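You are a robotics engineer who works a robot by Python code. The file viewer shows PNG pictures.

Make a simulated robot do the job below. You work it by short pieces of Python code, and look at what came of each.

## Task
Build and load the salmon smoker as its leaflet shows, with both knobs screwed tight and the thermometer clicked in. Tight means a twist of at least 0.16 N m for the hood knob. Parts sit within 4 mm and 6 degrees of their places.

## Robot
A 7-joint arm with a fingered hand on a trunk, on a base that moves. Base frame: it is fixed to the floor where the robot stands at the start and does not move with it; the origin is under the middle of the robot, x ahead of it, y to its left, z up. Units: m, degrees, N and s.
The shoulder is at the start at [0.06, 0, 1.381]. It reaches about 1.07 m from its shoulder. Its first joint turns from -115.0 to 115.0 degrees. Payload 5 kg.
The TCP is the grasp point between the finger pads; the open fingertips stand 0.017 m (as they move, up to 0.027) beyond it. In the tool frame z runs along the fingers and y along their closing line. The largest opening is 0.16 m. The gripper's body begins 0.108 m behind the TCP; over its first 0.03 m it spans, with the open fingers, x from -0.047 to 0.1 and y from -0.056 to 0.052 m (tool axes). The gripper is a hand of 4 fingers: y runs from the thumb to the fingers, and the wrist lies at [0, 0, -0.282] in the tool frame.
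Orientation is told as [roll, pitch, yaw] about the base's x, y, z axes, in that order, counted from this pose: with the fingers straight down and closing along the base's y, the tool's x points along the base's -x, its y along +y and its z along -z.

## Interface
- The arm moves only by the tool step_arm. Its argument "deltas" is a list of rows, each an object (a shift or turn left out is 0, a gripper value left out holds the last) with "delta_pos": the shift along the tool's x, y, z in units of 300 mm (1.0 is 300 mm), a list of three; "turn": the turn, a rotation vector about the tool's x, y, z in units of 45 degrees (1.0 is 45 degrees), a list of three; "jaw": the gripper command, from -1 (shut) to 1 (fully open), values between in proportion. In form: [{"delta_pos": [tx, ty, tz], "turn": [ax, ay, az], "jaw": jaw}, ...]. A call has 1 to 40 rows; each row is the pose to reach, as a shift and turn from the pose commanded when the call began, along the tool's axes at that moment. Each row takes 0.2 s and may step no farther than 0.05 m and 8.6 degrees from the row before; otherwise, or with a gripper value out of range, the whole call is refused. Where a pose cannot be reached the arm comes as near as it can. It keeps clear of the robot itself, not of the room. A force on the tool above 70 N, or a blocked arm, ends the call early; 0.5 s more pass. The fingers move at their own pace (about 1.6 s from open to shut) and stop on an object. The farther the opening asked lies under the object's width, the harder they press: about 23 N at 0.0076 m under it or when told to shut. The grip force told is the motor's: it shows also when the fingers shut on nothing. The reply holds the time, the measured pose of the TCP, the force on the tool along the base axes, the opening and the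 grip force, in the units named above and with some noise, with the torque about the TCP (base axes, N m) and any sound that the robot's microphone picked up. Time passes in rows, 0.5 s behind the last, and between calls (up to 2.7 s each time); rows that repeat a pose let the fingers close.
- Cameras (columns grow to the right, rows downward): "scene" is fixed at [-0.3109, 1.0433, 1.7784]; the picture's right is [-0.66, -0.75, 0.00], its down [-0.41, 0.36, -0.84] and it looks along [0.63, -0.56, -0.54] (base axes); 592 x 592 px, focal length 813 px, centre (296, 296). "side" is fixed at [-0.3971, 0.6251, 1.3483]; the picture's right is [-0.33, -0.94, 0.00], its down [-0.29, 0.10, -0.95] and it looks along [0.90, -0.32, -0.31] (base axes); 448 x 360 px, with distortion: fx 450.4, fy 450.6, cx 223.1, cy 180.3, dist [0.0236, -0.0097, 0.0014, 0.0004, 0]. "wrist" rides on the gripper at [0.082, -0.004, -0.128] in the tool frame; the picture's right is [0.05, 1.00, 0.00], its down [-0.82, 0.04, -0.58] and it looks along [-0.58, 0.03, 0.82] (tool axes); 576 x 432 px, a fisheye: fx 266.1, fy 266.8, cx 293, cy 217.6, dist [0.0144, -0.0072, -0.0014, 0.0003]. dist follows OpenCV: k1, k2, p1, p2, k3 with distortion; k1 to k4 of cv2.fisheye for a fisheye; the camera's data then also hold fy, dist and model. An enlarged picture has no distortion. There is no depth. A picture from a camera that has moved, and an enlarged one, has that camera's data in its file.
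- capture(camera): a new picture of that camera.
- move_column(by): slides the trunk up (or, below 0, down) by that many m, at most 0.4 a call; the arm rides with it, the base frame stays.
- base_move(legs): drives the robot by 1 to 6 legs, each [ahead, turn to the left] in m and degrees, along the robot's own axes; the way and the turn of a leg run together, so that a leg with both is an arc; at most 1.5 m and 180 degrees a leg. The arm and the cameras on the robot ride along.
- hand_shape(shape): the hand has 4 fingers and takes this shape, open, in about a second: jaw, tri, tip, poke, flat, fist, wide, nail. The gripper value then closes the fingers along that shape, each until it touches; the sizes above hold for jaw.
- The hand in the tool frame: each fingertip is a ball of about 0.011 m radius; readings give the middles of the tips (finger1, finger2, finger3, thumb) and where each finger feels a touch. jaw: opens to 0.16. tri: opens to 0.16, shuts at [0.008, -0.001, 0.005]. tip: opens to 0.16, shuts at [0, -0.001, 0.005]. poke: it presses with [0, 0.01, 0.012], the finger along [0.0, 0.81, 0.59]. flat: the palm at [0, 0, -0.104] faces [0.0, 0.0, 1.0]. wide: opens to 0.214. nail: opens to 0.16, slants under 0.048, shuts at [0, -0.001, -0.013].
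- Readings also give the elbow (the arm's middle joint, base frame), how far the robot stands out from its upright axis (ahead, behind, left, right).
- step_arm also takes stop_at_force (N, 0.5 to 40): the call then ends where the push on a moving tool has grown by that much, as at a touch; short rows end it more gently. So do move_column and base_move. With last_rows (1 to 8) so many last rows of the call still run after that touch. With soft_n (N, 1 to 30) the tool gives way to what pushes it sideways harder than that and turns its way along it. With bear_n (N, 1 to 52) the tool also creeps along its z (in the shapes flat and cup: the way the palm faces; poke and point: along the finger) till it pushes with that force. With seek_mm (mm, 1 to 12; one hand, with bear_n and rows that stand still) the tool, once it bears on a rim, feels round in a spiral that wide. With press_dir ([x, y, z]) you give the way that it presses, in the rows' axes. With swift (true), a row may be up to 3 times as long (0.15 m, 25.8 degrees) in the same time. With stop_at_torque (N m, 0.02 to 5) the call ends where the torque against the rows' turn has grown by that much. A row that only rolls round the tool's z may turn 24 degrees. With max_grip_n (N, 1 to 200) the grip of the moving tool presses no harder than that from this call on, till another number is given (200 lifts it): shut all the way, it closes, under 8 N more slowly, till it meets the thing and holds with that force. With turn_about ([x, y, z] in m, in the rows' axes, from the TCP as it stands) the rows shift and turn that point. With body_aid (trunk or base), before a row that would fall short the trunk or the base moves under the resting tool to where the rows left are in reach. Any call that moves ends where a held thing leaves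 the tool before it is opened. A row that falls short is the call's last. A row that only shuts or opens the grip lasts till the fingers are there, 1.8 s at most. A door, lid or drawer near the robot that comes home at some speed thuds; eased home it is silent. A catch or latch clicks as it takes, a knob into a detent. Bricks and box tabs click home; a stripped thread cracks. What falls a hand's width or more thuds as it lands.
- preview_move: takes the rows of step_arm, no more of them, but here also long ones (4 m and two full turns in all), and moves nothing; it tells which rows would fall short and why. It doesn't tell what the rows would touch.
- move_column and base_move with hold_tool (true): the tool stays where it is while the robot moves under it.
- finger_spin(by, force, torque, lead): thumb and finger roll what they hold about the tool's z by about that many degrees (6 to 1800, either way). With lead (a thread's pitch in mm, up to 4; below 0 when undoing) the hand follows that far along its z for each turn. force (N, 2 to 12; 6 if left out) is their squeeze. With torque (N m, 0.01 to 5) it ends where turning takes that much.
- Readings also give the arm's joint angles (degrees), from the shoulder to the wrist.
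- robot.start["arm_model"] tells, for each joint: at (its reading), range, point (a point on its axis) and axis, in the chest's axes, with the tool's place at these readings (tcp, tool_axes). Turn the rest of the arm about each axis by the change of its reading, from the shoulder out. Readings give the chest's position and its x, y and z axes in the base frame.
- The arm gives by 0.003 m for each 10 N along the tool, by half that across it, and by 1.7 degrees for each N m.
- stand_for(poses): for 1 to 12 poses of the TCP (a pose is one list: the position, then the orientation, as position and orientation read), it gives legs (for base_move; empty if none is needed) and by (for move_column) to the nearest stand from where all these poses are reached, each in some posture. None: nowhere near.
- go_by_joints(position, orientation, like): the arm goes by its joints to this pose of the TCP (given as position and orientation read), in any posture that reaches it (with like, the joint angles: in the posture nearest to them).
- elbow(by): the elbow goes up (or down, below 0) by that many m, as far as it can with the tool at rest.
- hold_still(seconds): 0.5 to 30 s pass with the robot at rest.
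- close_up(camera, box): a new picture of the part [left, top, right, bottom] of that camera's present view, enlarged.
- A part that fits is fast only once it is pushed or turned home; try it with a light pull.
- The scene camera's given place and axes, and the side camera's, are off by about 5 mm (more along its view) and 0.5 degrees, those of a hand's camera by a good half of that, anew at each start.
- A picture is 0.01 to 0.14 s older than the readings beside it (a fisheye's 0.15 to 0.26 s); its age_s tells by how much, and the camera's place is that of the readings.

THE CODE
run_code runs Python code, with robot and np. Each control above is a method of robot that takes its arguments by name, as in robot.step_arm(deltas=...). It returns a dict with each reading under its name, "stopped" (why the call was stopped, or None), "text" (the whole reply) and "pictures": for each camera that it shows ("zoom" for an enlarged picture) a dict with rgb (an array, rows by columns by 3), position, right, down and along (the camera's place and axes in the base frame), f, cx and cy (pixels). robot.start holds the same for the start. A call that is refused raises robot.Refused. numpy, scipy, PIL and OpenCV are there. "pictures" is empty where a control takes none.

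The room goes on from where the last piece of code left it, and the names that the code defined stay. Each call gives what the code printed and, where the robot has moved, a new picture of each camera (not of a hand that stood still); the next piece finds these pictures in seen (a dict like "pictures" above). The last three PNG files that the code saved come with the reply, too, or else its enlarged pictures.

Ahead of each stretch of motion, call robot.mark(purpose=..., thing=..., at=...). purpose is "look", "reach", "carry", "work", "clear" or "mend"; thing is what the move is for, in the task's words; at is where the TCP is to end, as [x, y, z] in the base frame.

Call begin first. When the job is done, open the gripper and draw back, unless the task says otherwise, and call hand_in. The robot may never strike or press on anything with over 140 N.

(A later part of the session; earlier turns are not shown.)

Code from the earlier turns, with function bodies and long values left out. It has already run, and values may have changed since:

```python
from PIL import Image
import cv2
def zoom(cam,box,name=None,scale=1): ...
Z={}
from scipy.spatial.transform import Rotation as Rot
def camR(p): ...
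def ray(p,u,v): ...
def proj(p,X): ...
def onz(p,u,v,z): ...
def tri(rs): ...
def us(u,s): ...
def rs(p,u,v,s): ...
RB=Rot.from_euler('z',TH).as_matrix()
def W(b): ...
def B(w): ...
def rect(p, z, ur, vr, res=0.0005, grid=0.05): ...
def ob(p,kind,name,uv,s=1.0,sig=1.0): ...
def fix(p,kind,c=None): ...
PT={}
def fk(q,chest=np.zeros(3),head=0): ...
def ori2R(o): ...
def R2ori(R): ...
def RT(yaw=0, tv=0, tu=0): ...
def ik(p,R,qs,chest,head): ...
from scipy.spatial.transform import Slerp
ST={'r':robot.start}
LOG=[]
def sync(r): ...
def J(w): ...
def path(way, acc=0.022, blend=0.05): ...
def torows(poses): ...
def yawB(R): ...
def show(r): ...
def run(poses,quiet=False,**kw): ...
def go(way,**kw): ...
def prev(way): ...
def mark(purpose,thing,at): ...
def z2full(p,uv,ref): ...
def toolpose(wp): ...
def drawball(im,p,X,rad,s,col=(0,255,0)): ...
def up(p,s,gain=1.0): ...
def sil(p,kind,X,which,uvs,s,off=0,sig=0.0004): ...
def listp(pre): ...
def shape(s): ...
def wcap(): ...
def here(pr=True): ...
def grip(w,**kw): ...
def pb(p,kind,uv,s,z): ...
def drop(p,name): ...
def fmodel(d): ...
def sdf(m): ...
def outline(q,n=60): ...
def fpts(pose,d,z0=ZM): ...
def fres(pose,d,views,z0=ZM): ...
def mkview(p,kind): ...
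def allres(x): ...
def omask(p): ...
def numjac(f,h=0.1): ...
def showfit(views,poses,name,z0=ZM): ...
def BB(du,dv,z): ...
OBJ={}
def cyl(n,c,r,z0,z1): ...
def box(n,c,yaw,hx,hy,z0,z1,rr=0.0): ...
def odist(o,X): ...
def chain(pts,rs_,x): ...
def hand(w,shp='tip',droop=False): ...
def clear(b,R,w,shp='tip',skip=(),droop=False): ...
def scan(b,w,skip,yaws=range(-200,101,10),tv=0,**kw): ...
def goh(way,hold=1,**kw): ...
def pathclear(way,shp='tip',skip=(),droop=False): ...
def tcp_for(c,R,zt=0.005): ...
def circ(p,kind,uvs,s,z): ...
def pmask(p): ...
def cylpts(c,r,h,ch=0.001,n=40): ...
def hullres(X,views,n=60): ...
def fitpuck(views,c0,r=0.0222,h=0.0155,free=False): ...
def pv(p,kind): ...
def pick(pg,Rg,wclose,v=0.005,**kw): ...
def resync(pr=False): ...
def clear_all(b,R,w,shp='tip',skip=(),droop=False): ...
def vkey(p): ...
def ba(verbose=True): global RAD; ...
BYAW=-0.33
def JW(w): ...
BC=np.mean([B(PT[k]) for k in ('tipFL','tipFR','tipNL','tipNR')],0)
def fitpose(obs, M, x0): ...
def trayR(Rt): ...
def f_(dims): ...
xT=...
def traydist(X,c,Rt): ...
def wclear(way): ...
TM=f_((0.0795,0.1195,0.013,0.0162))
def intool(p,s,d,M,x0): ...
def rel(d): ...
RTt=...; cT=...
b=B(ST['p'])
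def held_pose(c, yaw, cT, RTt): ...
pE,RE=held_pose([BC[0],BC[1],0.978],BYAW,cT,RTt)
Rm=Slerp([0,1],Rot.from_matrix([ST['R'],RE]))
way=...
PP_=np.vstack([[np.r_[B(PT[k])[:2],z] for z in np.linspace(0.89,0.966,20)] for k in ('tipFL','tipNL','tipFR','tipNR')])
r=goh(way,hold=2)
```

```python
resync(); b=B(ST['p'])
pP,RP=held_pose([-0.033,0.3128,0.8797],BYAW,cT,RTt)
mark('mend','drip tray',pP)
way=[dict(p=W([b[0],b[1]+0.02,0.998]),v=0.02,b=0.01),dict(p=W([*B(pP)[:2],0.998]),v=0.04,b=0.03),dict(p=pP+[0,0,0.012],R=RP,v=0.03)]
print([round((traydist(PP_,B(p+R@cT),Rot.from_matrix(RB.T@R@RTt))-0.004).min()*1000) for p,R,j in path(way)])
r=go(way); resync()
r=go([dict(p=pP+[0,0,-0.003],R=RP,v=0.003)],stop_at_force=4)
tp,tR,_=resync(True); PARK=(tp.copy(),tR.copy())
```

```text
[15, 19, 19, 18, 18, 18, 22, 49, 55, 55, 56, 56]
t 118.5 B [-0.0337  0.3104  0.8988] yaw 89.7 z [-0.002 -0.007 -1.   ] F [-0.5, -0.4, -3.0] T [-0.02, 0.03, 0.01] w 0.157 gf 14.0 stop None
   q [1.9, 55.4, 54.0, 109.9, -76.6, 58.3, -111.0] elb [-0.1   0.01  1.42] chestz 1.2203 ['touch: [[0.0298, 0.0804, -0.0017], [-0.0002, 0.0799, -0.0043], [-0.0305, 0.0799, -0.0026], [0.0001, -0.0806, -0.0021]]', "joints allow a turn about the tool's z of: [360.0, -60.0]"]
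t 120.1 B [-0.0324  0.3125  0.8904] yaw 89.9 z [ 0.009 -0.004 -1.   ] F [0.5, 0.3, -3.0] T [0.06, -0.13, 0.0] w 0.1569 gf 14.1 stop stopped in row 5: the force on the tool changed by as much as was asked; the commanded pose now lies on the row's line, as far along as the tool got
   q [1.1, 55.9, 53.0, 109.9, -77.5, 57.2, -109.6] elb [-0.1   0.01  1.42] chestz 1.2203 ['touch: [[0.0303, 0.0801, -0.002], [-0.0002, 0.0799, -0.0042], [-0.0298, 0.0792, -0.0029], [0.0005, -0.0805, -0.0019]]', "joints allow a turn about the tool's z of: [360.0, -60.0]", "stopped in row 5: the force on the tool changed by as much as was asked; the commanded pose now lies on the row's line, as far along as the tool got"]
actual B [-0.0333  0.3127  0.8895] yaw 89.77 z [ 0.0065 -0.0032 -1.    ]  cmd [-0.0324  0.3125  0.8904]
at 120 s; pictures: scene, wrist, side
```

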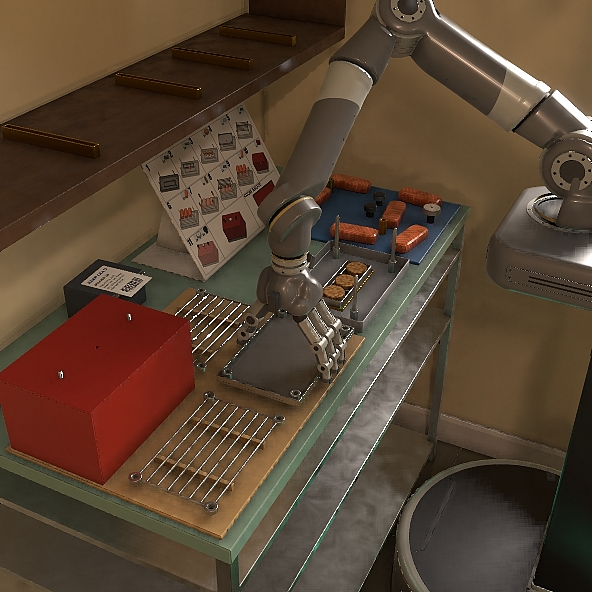

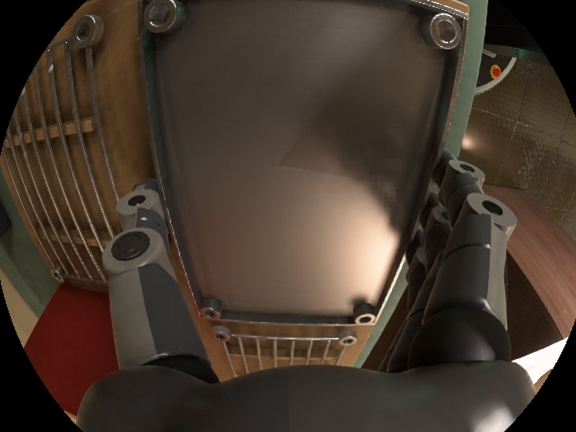

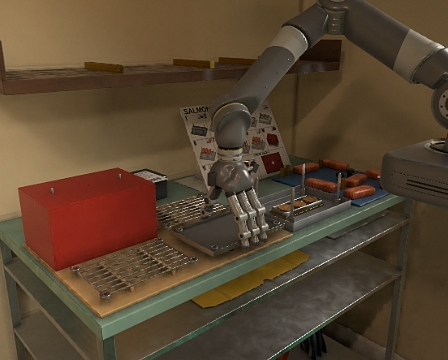

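```python
r=run([(ST['p']+[0,0,-0.0008],ST['R'],JW(0.168))]*2)
def thumbpose(c,R,w):  # thumb ball centre at c
    return W(c)-R@np.array([0,-(w/2+0.0126),0.0038])
for w,tv,yaw in [(0.11,-15,90),(0.11,-15,80),(0.09,-20,90),(0.07,-25,90),(0.13,-12,90)]:
    R=RT(yaw,tv)
    print(w,tv,yaw,[clear_all(B(thumbpose([*c,0.8936],R,w)),R,w,'jaw') for c in [(-0.026,-0.029),(-0.02,0.077)]],B(thumbpose([-0.026,-0.029,0.8936],R,w)))
```

```text
t 121.7 B [-0.0348  0.3122  0.8897] yaw 89.8 z [ 0.005 -0.005 -1.   ] F [0.0, -0.9, 0.2] T [0.02, -0.02, 0.0] w 0.1681 gf 0.1 stop None
   q [1.1, 56.0, 53.0, 110.0, -77.5, 57.1, -109.6] elb [-0.1   0.01  1.42] chestz 1.2203 ["joints allow a turn about the tool's z of: [360.0, -60.0]"]
0.11 -15 90 [[('tipNR', np.float64(36.9)), ('wN', np.float64(42.8)), ('tipFR', np.float64(46.9))], [('tipNL', np.float64(37.3)), ('wN', np.float64(39.4)), ('tipFL', np.float64(49.1))]] [-0.0903 -0.029   0.9148]
0.11 -15 80 [[('wN', np.float64(37.2)), ('tipFR', np.float64(45.9)), ('tipNR', np.float64(49.4))], [('tipNL', np.float64(24.4)), ('wN', np.float64(34.2)), ('wL', np.float64(43.9))]] [-0.0893 -0.0173  0.9145]
0.09 -20 90 [[('tipNR', np.float64(25.7)), ('wN', np.float64(34.8)), ('tipFR', np.float64(39.4))], [('tipNL', np.float64(26.8)), ('wN', np.float64(33.4)), ('tipFL', np.float64(42.6))]] [-0.0788 -0.029   0.9169]
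0.07 -25 90 [[('tipNR', np.float64(10.8)), ('wN', np.float64(33.3)), ('tipFR', np.float64(33.8))], [('tipNL', np.float64(14.8)), ('wN', np.float64(34.0)), ('tipFL', np.float64(38.0))]] [-0.0675 -0.029   0.9172]
0.13 -12 90 [[('tipNR', np.float64(43.2)), ('tipFR', np.float64(54.4)), ('wN', np.float64(57.7))], [('tipNL', np.float64(45.6)), ('wN', np.float64(53.4)), ('tipFL', np.float64(56.0))]] [-0.1011 -0.029   0.9135]
at 122 s; pictures: scene, wrist, side
```

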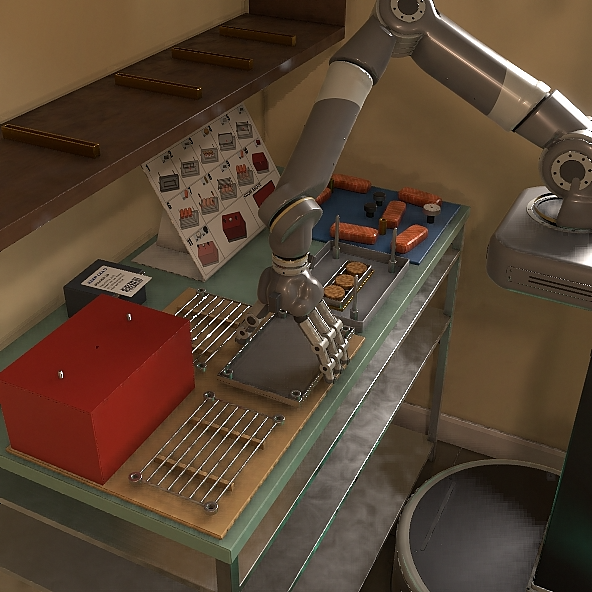

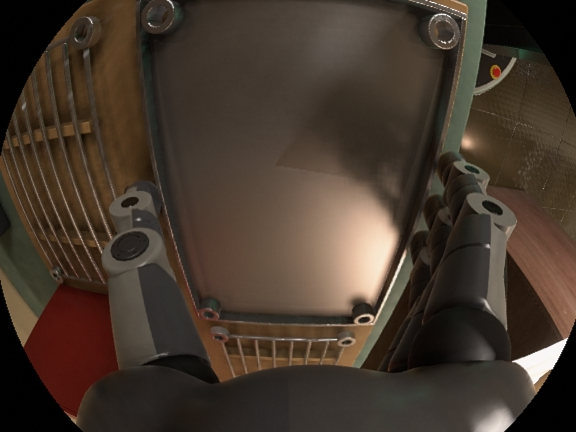

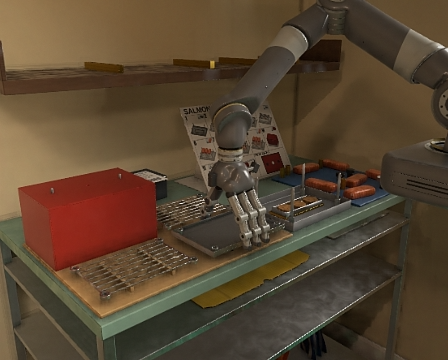

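```python
resync(); b=B(ST['p'])
Rth=RT(90,-15); ph=thumbpose([-0.026,-0.029,0.925],Rth,0.11)
mark('mend','wood puck',thumbpose([-0.026,-0.029,0.8936],Rth,0.11))
way=[dict(p=W([b[0],b[1],0.93]),v=0.025,b=0.01),dict(p=W([-0.05,0.25,1.025]),R=RT(90,-6),jaw=JW(0.13),b=0.04),dict(p=W([B(ph)[0],B(ph)[1]+0.02,1.025]),R=Rth,jaw=JW(0.11),b=0.04),dict(p=ph,v=0.03)]
print([(round(a*1000),k) for p,R,j in path(way) for a,k in [clear(B(p),R,(j+1)*0.107,'jaw')]]); prev(way)
```

```text
[(109, 'tipNL'), (114, 'wL'), (112, 'wL'), (98, 'tipNL'), (81, 'tipNL'), (56, 'tipFL'), (41, 'tipFL'), (56, 'tipFL'), (90, 'tipFL'), (95, 'tipNR'), (74, 'tipNR'), (59, 'tipNR'), (52, 'tipFR'), (48, 'tipFR')]
14 rows
every row is in reach
fingertips at the last pose, as now bent (base frame): [[0.586, -0.14, 0.968], [0.573, -0.113, 0.968], [0.563, -0.085, 0.968], [0.745, -0.042, 0.92]]
at 122 s; pictures: scene, wrist, side
```

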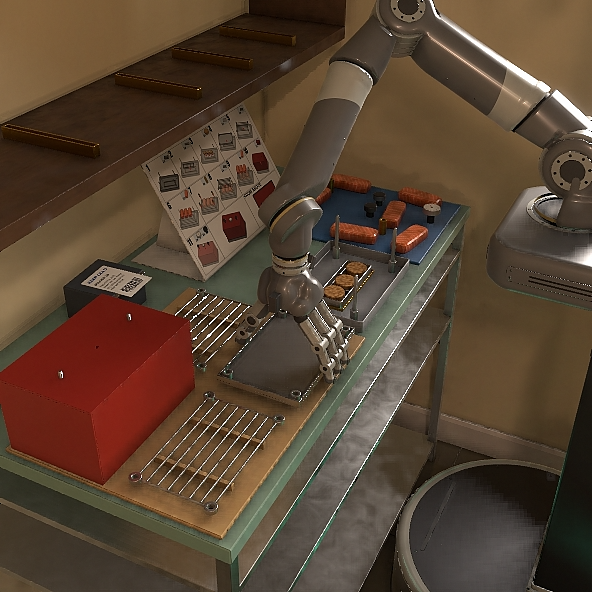

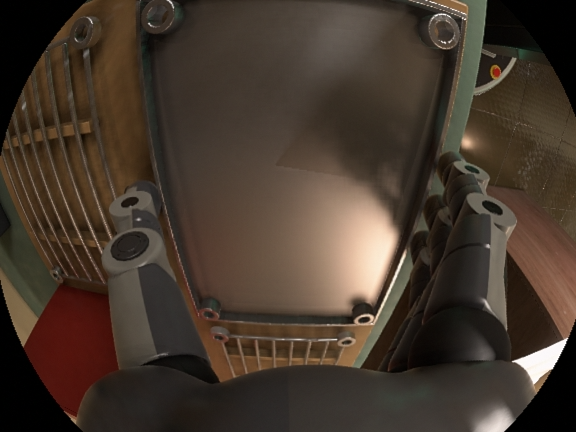

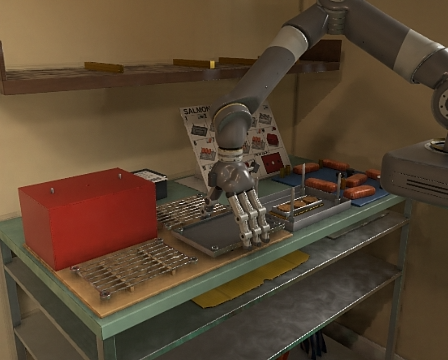

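```python
way=[dict(p=W([b[0],b[1],0.93]),v=0.025,b=0.01),dict(p=W([-0.05,0.25,1.025]),R=RT(90,-6),jaw=JW(0.13),b=0.04),dict(p=W([-0.075,0.10,1.025]),R=Rth,jaw=JW(0.11))]
r=goh(way); here(); print(r['fingertips'])
Z['t']=zoom('wrist',[150,0,330,180])
def topview(p,z,name,ur=(-0.07,0.03),vr=(-0.08,0.13),res=0.0002,grid=0.01,gain=1.5,kind='wrist'):
    Image.fromarray(np.clip(rect(fix(p,kind),z,ur,vr,res,grid)*gain,0,255).astype(np.uint8)).save(name)
topview(Z['t'],0.881,'a.png'); topview(Z['t'],0.8684,'b.png')
Z['t2']=zoom('scene',[295,230,393,328],'c.png',1.5)
```

```text
t 124.2 B [-0.0742  0.1004  1.0266] yaw 89.8 z [-0.259 -0.001 -0.966] F [1.0, 0.4, 0.0] T [0.01, -0.02, 0.02] w 0.1088 gf 0.0 stop None
   q [42.4, 42.0, 71.8, 121.4, -58.0, 76.3, -151.3] elb [-0.21 -0.17  1.5 ] chestz 1.2203 ["joints allow a turn about the tool's z of: [360.0, -20.0]"]
actual B [-0.0743  0.1008  1.0256] yaw 89.89 z [-0.2591  0.0005 -0.9658]  cmd [-0.075  0.1    1.025]
[[0.0302, 0.0645, 0.0062], [-0.0002, 0.0638, 0.0062], [-0.03, 0.064, 0.0056], [-0.0003, -0.067, 0.0048]]
at 124 s; pictures: scene, wrist, side, a.png, b.png, c.png
```

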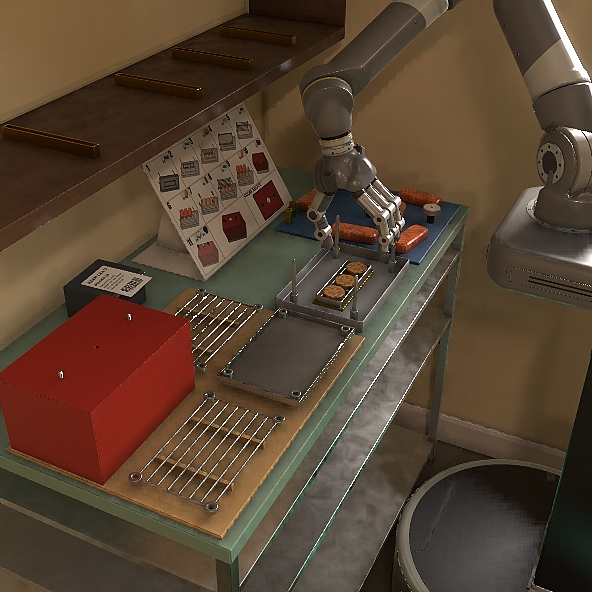

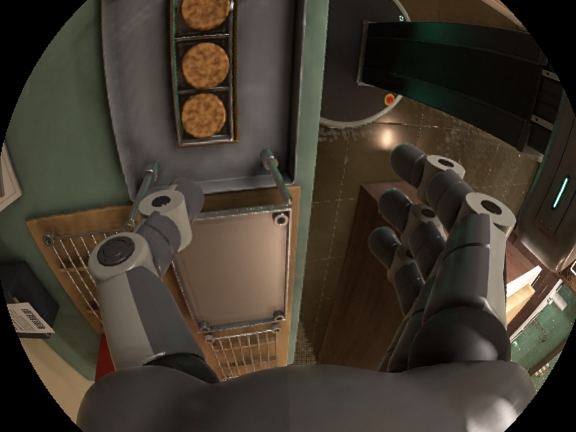

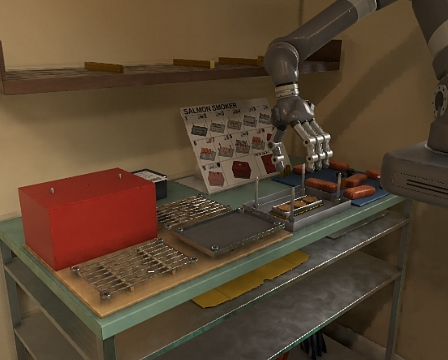

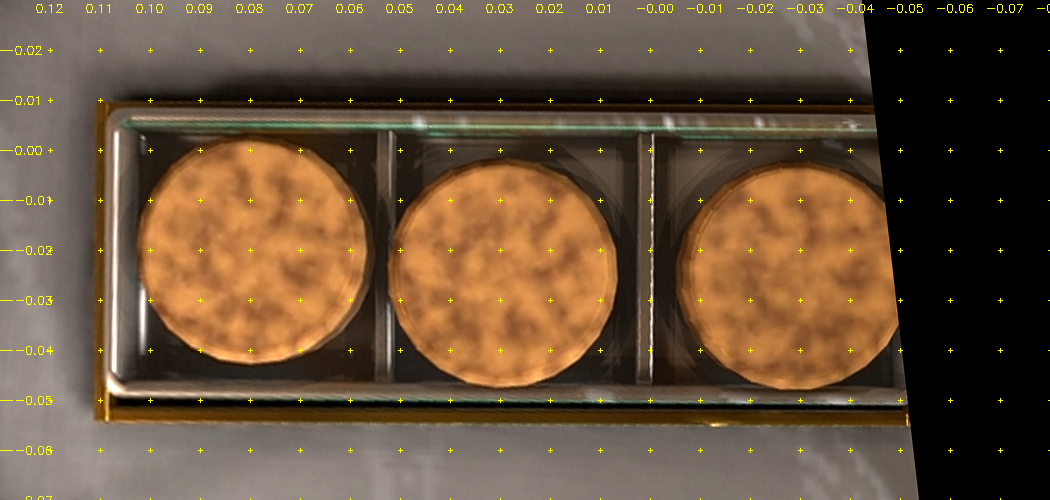

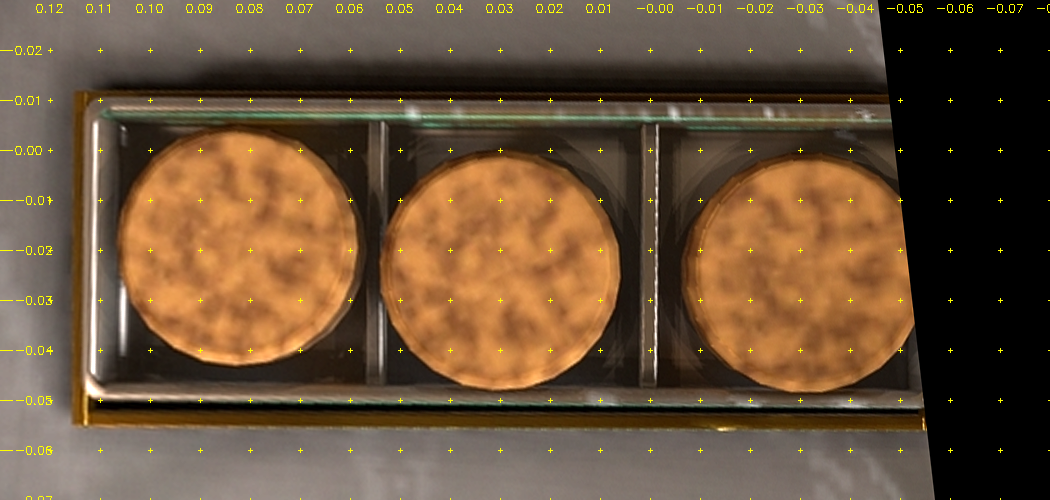

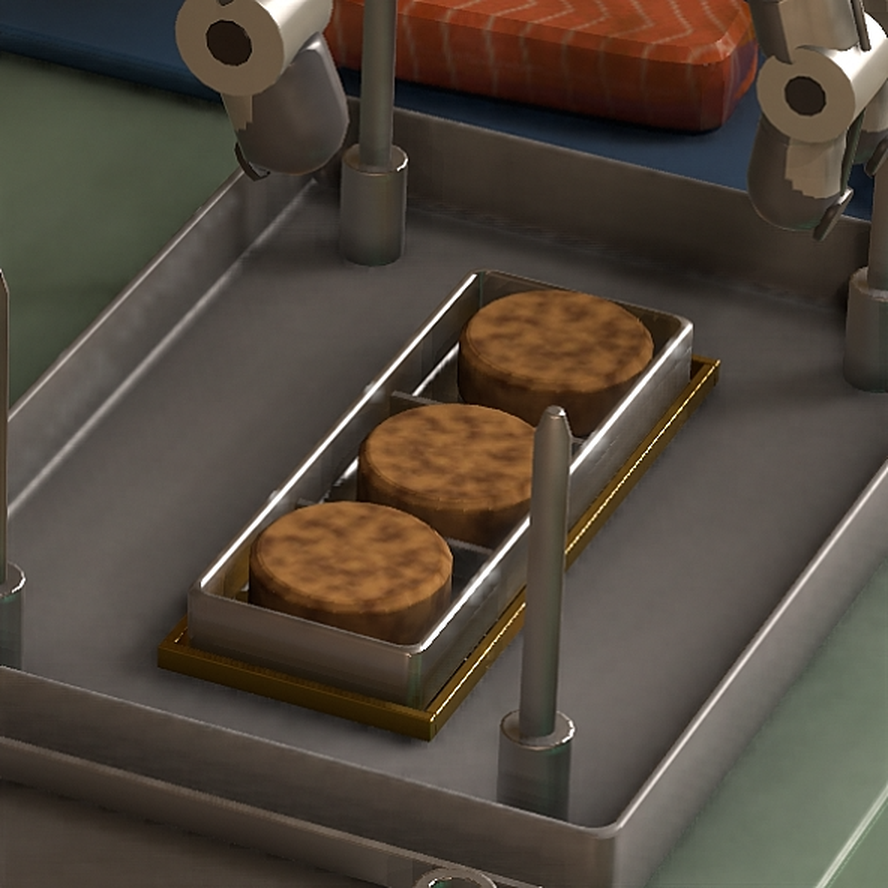

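```python
import inspect
p=robot.capture(camera='wrist')['pictures']['wrist']
Image.fromarray(p['rgb']).resize((1152,864),Image.LANCZOS).save('a.png')
topview(p,0.881,'b.png')
ps=robot.capture(camera='scene')['pictures']['scene']
Image.fromarray(ps['rgb']).resize((1184,1184),Image.LANCZOS).save('c.png')
print(OBJ.keys() if isinstance(OBJ,dict) else OBJ)
```

```text
dict_keys(['kn1', 'kn2', 'sp1', 'sp2', 'sp3', 'sp4', 'th', 'A', 'B', 'C', 'D', 'E', 'F', 'tipFL', 'tipFR', 'tipNL', 'tipNR', 'wF', 'wN', 'wL', 'wR'])
at 124 s; pictures: a.png, b.png, c.png
```

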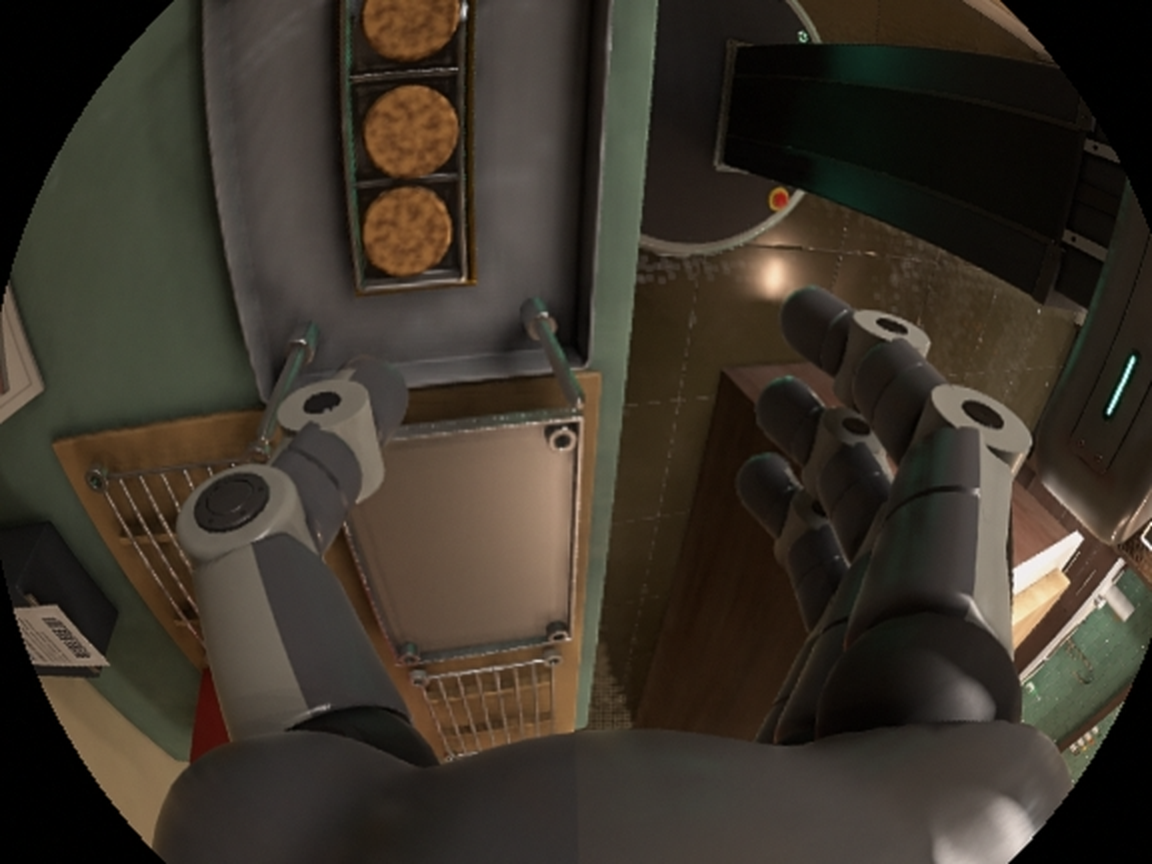

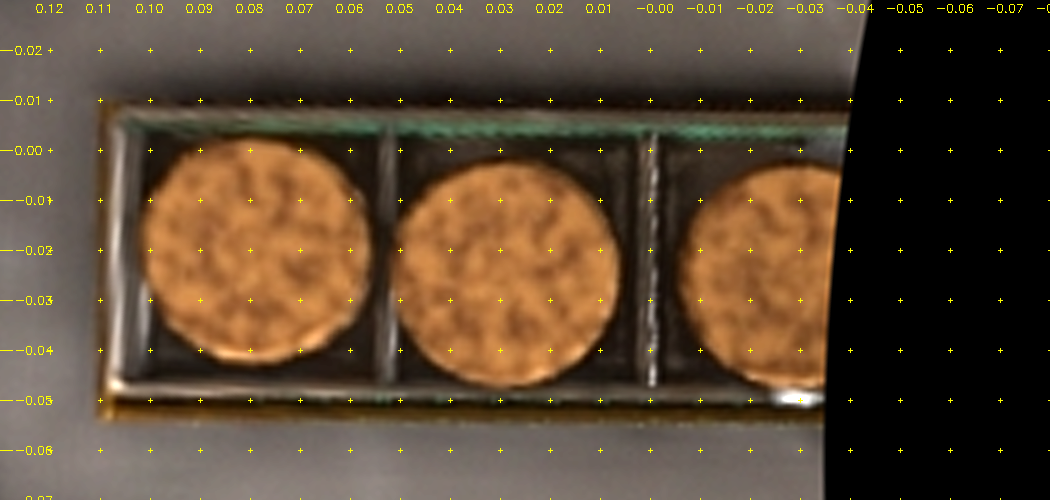

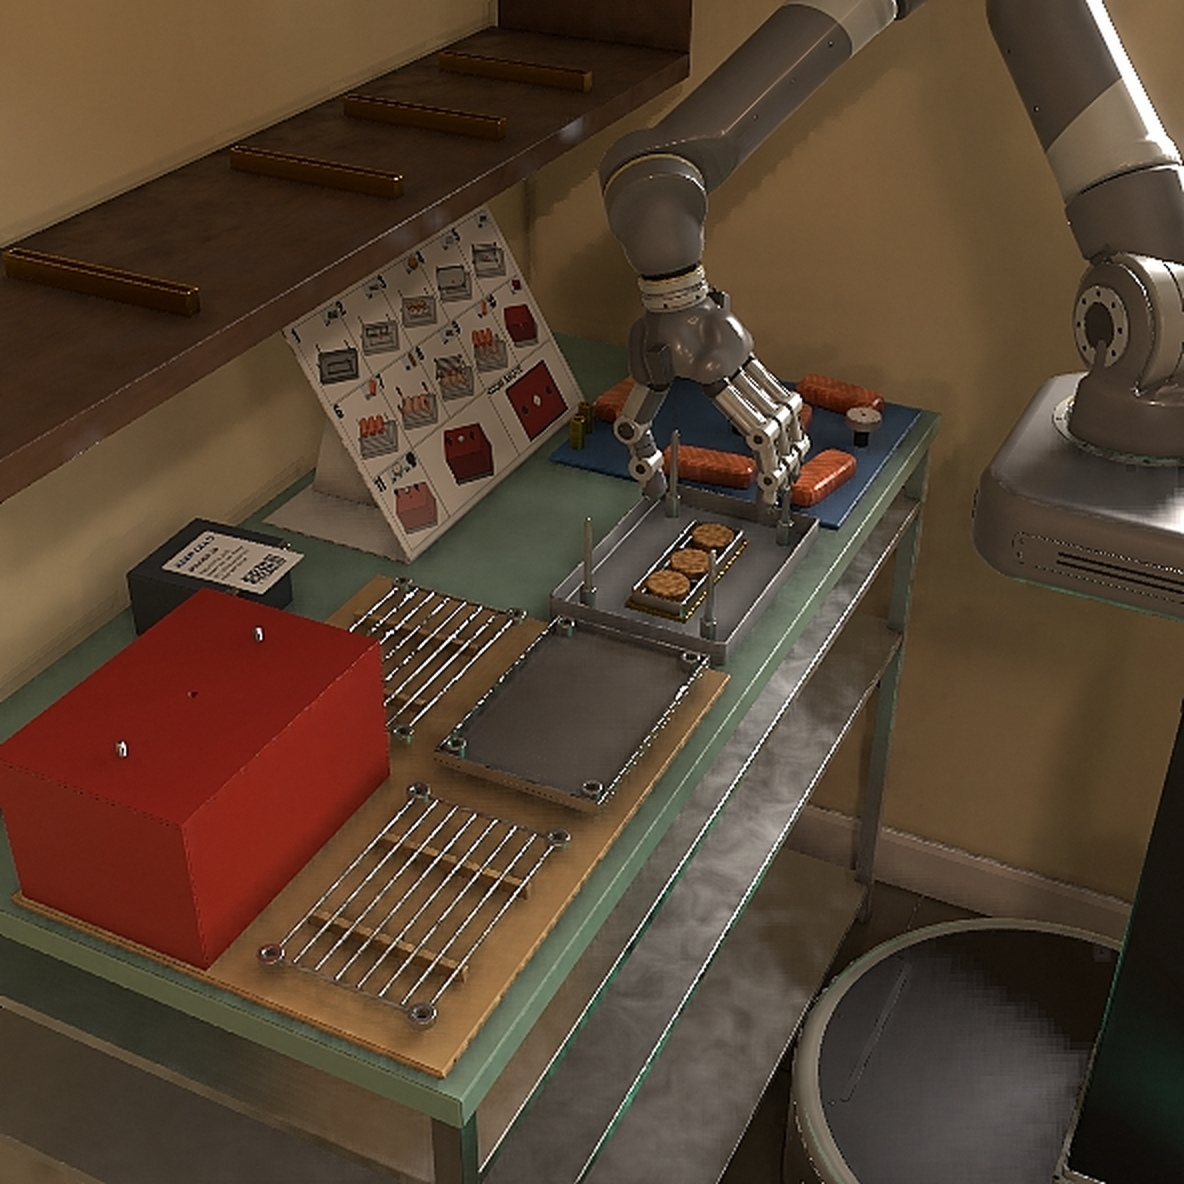

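```python
def pathclear(way,shp='tip',skip=(),droop=False,sc=0.08):
    worst=min(((*clear(B(p),R,(j+1)*sc,shp,skip,droop),i) for i,(p,R,j) in enumerate(path(way))),key=lambda c:c[0]); print('path clearance %.1f mm %s row %d'%(worst[0]*1000,worst[1],worst[2])); return worst[0]
resync()
c=np.array([-0.0253,-0.0287])
way=[dict(p=thumbpose([*c,0.97],Rth,0.11),R=Rth),dict(p=thumbpose([*c,0.8936+0.008],Rth,0.11),R=Rth)]
if pathclear(way,'wide',sc=0.107)>0.01:
    mark('mend','wood puck',way[-1]['p'])
    r=goh(way)
    tp,tR,p=here()
    print('thumb',B(tp+tR@np.array(r['fingertips'][3])))
    Image.fromarray(p['rgb']).resize((1152,864),Image.LANCZOS).save('a.png')
    topview(p,0.881,'b.png')
```

```text
path clearance 41.6 mm tipNR row 6
t 126.3 B [-0.091  -0.0273  0.9231] yaw 89.8 z [-0.259 -0.001 -0.966] F [-0.5, 0.3, 0.4] T [0.0, 0.01, -0.03] w 0.1092 gf 0.1 stop None
   q [52.4, 48.4, 59.3, 127.5, -68.9, 64.9, -155.0] elb [-0.22 -0.23  1.46] chestz 1.2202 ["joints allow a turn about the tool's z of: [360.0, -20.0]"]
actual B [-0.0906 -0.028   0.9237] yaw 89.81 z [-0.258   0.0026 -0.9661]  cmd [-0.0896 -0.0287  0.9228]
thumb [-0.0258 -0.028   0.9024]
at 126 s; pictures: scene, wrist, side, a.png, b.png
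```

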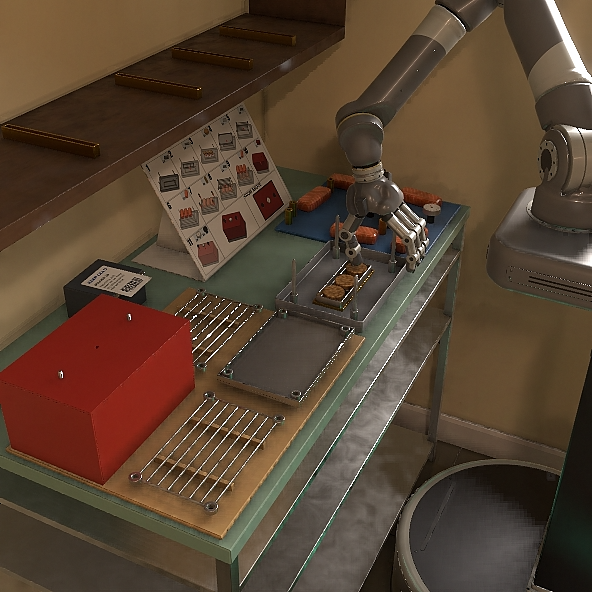

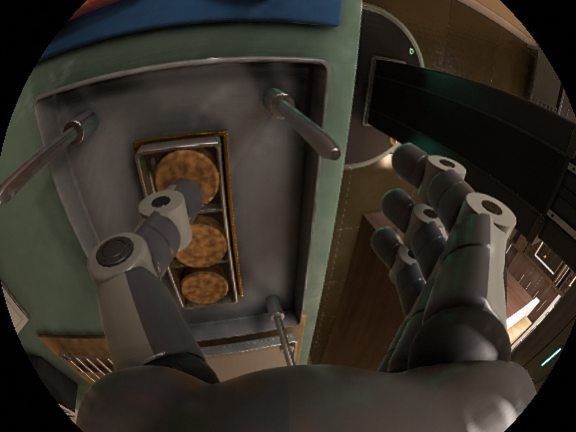

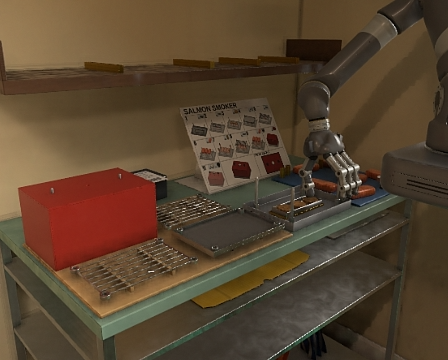

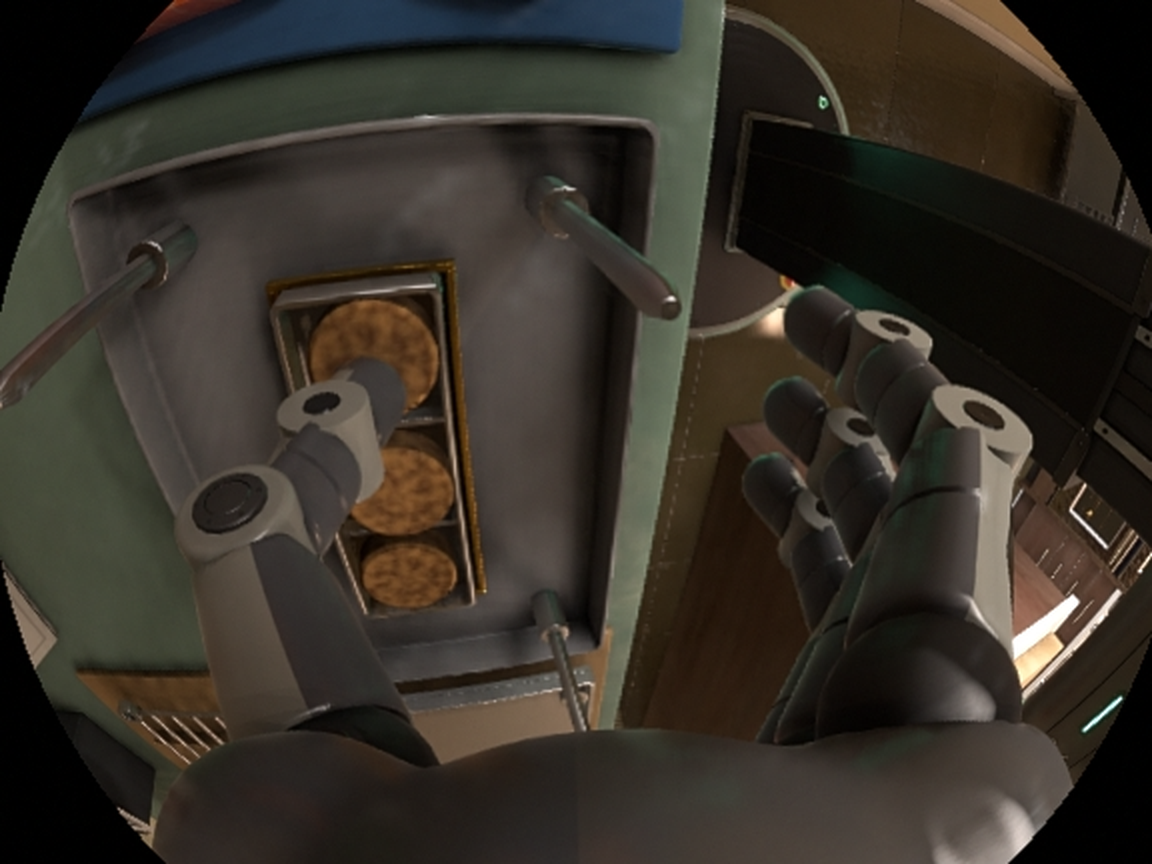

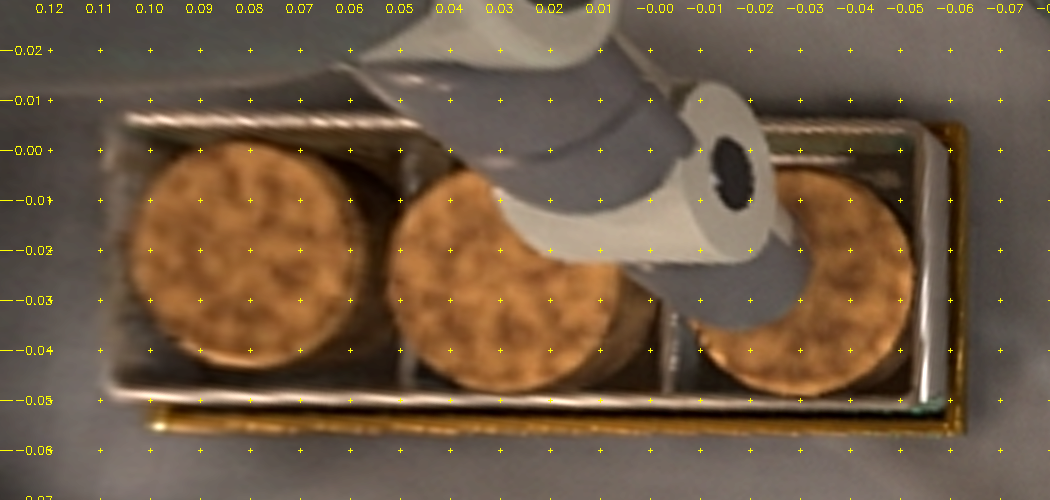

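```python
def dW(d): return RB@np.array(d,float)
r=go([dict(p=ST['p']+dW([0,0,-0.012]),v=0.003)],stop_at_force=2.5)
tp,tR,p=here()
print('thumb',B(tp+tR@np.array(r['fingertips'][3])), r['text'])
```

```text
t 127.3 B [-0.0896 -0.0282  0.9201] yaw 89.7 z [-0.257 -0.002 -0.966] F [-0.6, 0.4, 0.9] T [0.02, -0.08, -0.03] w 0.1091 gf 0.1 stop stopped in row 3: the force on the tool changed by as much as was asked; the commanded pose now lies on the row's line, as far along as the tool got
   q [52.1, 48.7, 58.8, 127.4, -69.2, 64.4, -154.6] elb [-0.22 -0.24  1.46] chestz 1.2202 ['touch: [-, -, -, [-0.0028, -0.0759, 0.0162]]', "joints allow a turn about the tool's z of: [360.0, -20.0]", "stopped in row 3: the force on the tool changed by as much as was asked; the commanded pose now lies on the row's line, as far along as the tool got"]
actual B [-0.0907 -0.0277  0.9197] yaw 89.83 z [-0.2572  0.0004 -0.9664]  cmd [-0.0896 -0.0282  0.9201]
thumb [-0.0258 -0.0277  0.8984] clock: 127.3
position: [0.6598, -0.077, 0.9201]
orientation: [14.9, 0.2, 112.4]
contact_force: [-0.6, 0.4, 0.9]
ft_torque: [0.02, -0.08, -0.03]
grip_width: 0.1091
gripper_force: 0.1
shape: wide
fingertips: [[0.0311, 0.065, 0.0064], [-0.0004, 0.0657, 0.0059], [-0.0297, 0.0667, 0.0063], [-0.0002, -0.0681, 0.0039]]
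touch: [-, -, -, [-0.0028, -0.0759, 0.0162]]
joint angles: [52.1, 48.7, 58.8, 127.4, -69.2, 64.4, -154.6]
elbow: [0.6181, -0.3187, 1.4576]
joints allow a turn about the tool's z of: [360.0, -20.0]
trunk travel left (down, up): [-0.829, 0.161]
robot x, y, heading: [0.2814, -0.2158, 21.5]
stands out: [0.535, 0.302, 0.345, 0.345]
chest position: [0.2809, -0.2123, 1.2202]
chest axes: [[0.9315, 0.3638, 0.0], [-0.3638, 0.9315, 0.0], [0.0, 0.0, 1.0]]
stopped in row 3: the force on the tool changed by as much as was asked; the commanded pose now lies on the row's line, as far along as the tool got
at 127 s; pictures: scene, wrist, side
```

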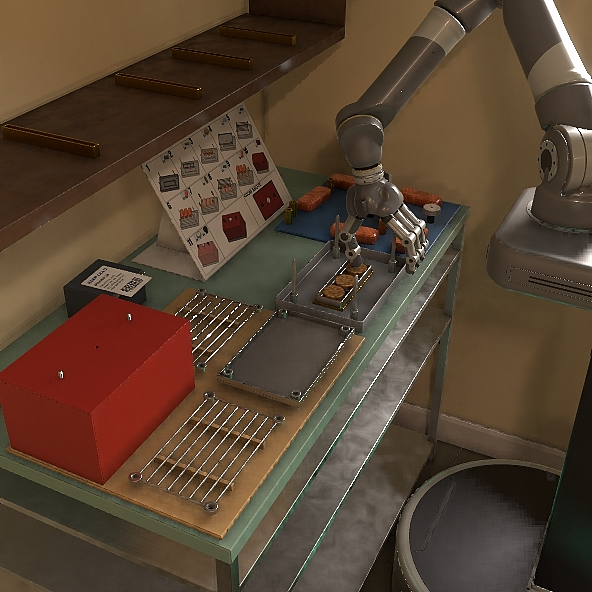

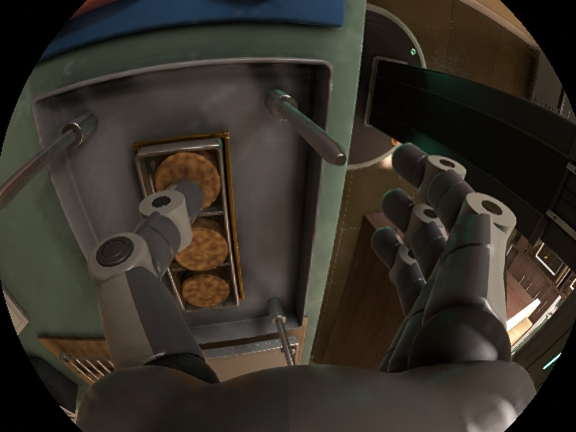

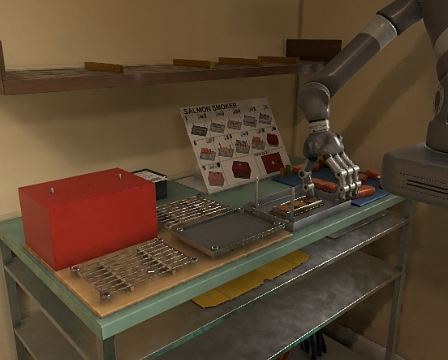

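```python
p0=ST['p'].copy()
ps=[(p0+dW([0,0,-0.0007]),ST['R'],ST['jaw'])]+[(p0+dW([0.0042*k/3,0.0035*k/3,-0.0007]),ST['R'],ST['jaw']) for k in (1,2,3)]
r=run(ps)
tp,tR,p=here()
print('thumb',B(tp+tR@np.array(r['fingertips'][3])))
topview(p,0.881,'b.png')
```

```text
t 128.4 B [-0.0853 -0.026   0.9195] yaw 89.7 z [-0.257 -0.002 -0.966] F [-0.8, -1.0, 1.6] T [0.02, -0.11, -0.01] w 0.1091 gf 0.0 stop None
   q [51.4, 49.0, 58.6, 126.8, -69.1, 64.7, -154.5] elb [-0.22 -0.23  1.46] chestz 1.2202 ['touch: [-, -, -, [-0.0028, -0.0762, 0.017]]', "joints allow a turn about the tool's z of: [360.0, -20.0]"]
actual B [-0.0856 -0.0243  0.9198] yaw 89.86 z [-0.2553  0.0005 -0.9668]  cmd [-0.0854 -0.0247  0.9194]
thumb [-0.0207 -0.0243  0.8986]
at 129 s; pictures: scene, wrist, side, b.png
```

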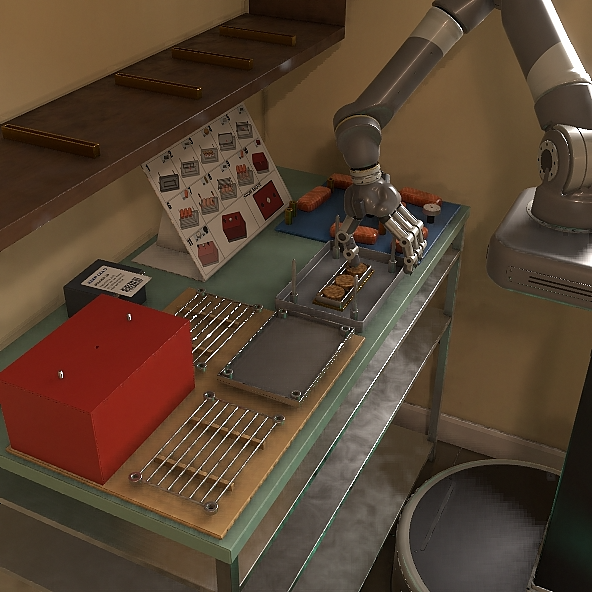

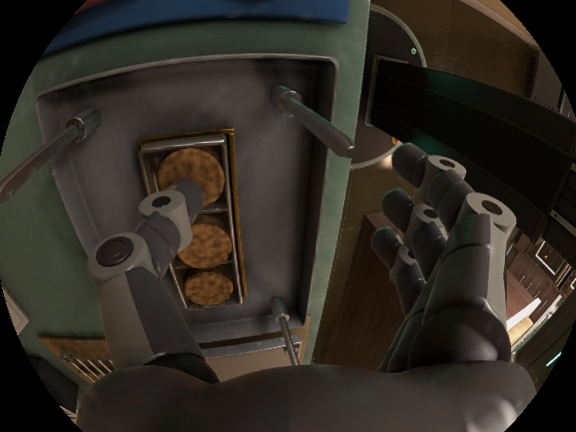

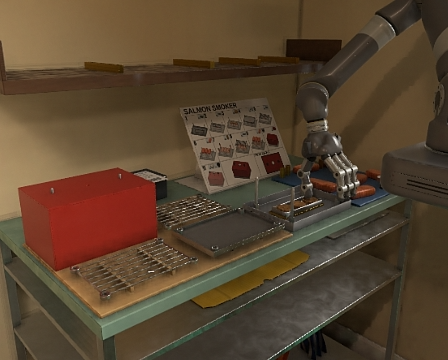

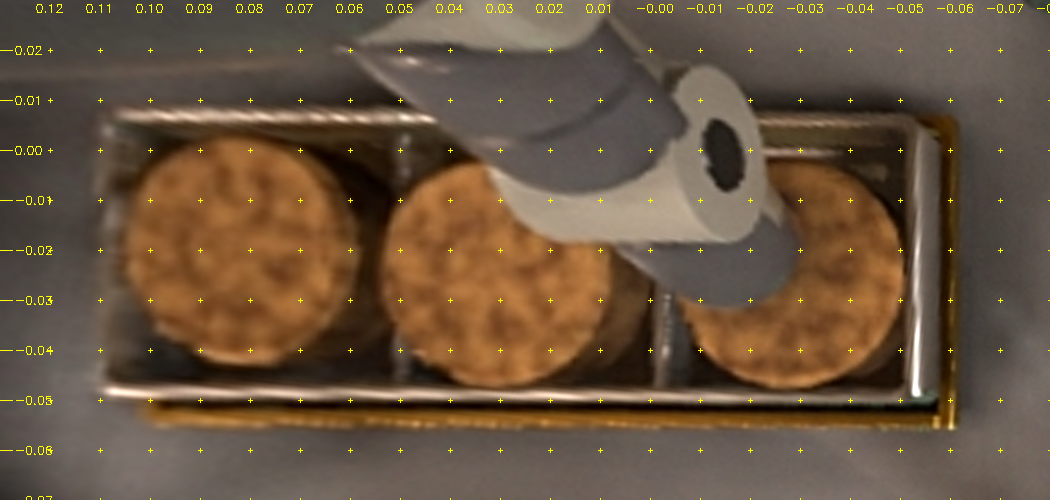

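```python
zs=zoom('scene',[440,170,592,322],'a.png',1.5); zd=zoom('side',[330,110,448,228],'b.png',1.5)
print(zs['rgb'].shape,zd['rgb'].shape)
for L in LOG[-60:]:
    if L.get('shape')=='wide': print(L['clock'],L['grip_width'],L['fingertips'][1],L['fingertips'][3],L.get('touch'))
```

```text
(592, 592, 3) (358, 448, 3)
85.2 0.1719 [-0.0005, 0.1146, -0.0095] [0.0001, -0.1161, -0.0124] None
88.0 0.1793 [0.0003, 0.1022, 0.0001] [0.0002, -0.1033, -0.003] None
89.9 0.1792 [0.0003, 0.1022, 0.0001] [0.0002, -0.1033, -0.003] None
91.8 0.151 [0.0001, 0.0814, 0.0058] [-0.0006, -0.0982, 0.0015] [[0.0307, 0.0743, 0.005], [-0.0003, 0.0738, 0.0055], [-0.0298, 0.0736, 0.0066], [0.0004, -0.0863, -0.0007]]
95.3 0.1295 [0.0003, 0.0691, 0.0095] [0.0, -0.0657, 0.0104] None
103.8 0.1769 [-0.0005, 0.1004, -0.0002] [0.0, -0.1027, -0.0022] None
106.2 0.171 [0.0001, 0.0965, 0.003] [-0.0001, -0.0991, 0.0012] None
107.5 0.1638 [-0.0001, 0.0923, 0.0056] [-0.0003, -0.0945, 0.0036] None
109.1 0.1641 [-0.0001, 0.0931, 0.0051] [-0.0003, -0.0945, 0.0036] [None, None, None, [0.0077, -0.1087, 0.0116]]
110.2 0.1573 [-0.0003, 0.091, 0.0056] [0.0002, -0.092, 0.004] [[0.03, 0.0795, -0.0031], [0.0001, 0.0792, -0.0041], [-0.0294, 0.0797, -0.004], [-0.0001, -0.0798, -0.0017]]
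111.7 0.1573 [-0.0003, 0.0896, 0.0058] [0.0002, -0.092, 0.004] [[0.0304, 0.0796, -0.0026], [-0.0001, 0.0802, -0.0042], [-0.0298, 0.0804, -0.0023], [-0.0002, -0.0807, -0.0032]]
115.5 0.157 [-0.0003, 0.0896, 0.0058] [0.0002, -0.092, 0.004] [[0.0295, 0.0802, -0.0013], [0.0002, 0.0811, -0.004], [-0.0306, 0.0792, -0.0024], [0.0002, -0.0801, -0.0022]]
118.5 0.157 [-0.0003, 0.0896, 0.0058] [-0.0005, -0.0924, 0.0054] [[0.0298, 0.0804, -0.0017], [-0.0002, 0.0799, -0.0043], [-0.0305, 0.0799, -0.0026], [0.0001, -0.0806, -0.0021]]
120.1 0.1569 [-0.0003, 0.0896, 0.0058] [-0.0005, -0.0924, 0.0054] [[0.0303, 0.0801, -0.002], [-0.0002, 0.0799, -0.0042], [-0.0298, 0.0792, -0.0029], [0.0005, -0.0805, -0.0019]]
121.7 0.1681 [-0.0002, 0.095, 0.0039] [0.0002, -0.0968, 0.002] None
124.2 0.1088 [-0.0002, 0.0638, 0.0062] [-0.0003, -0.067, 0.0048] None
126.3 0.1092 [-0.0004, 0.0657, 0.0059] [-0.0002, -0.0681, 0.0039] None
127.3 0.1091 [-0.0004, 0.0657, 0.0059] [-0.0002, -0.0681, 0.0039] [None, None, None, [-0.0028, -0.0759, 0.0162]]
128.4 0.1091 [-0.0004, 0.0657, 0.0059] [-0.0002, -0.0681, 0.0039] [None, None, None, [-0.0028, -0.0762, 0.017]]
at 129 s; pictures: a.png, b.png
```

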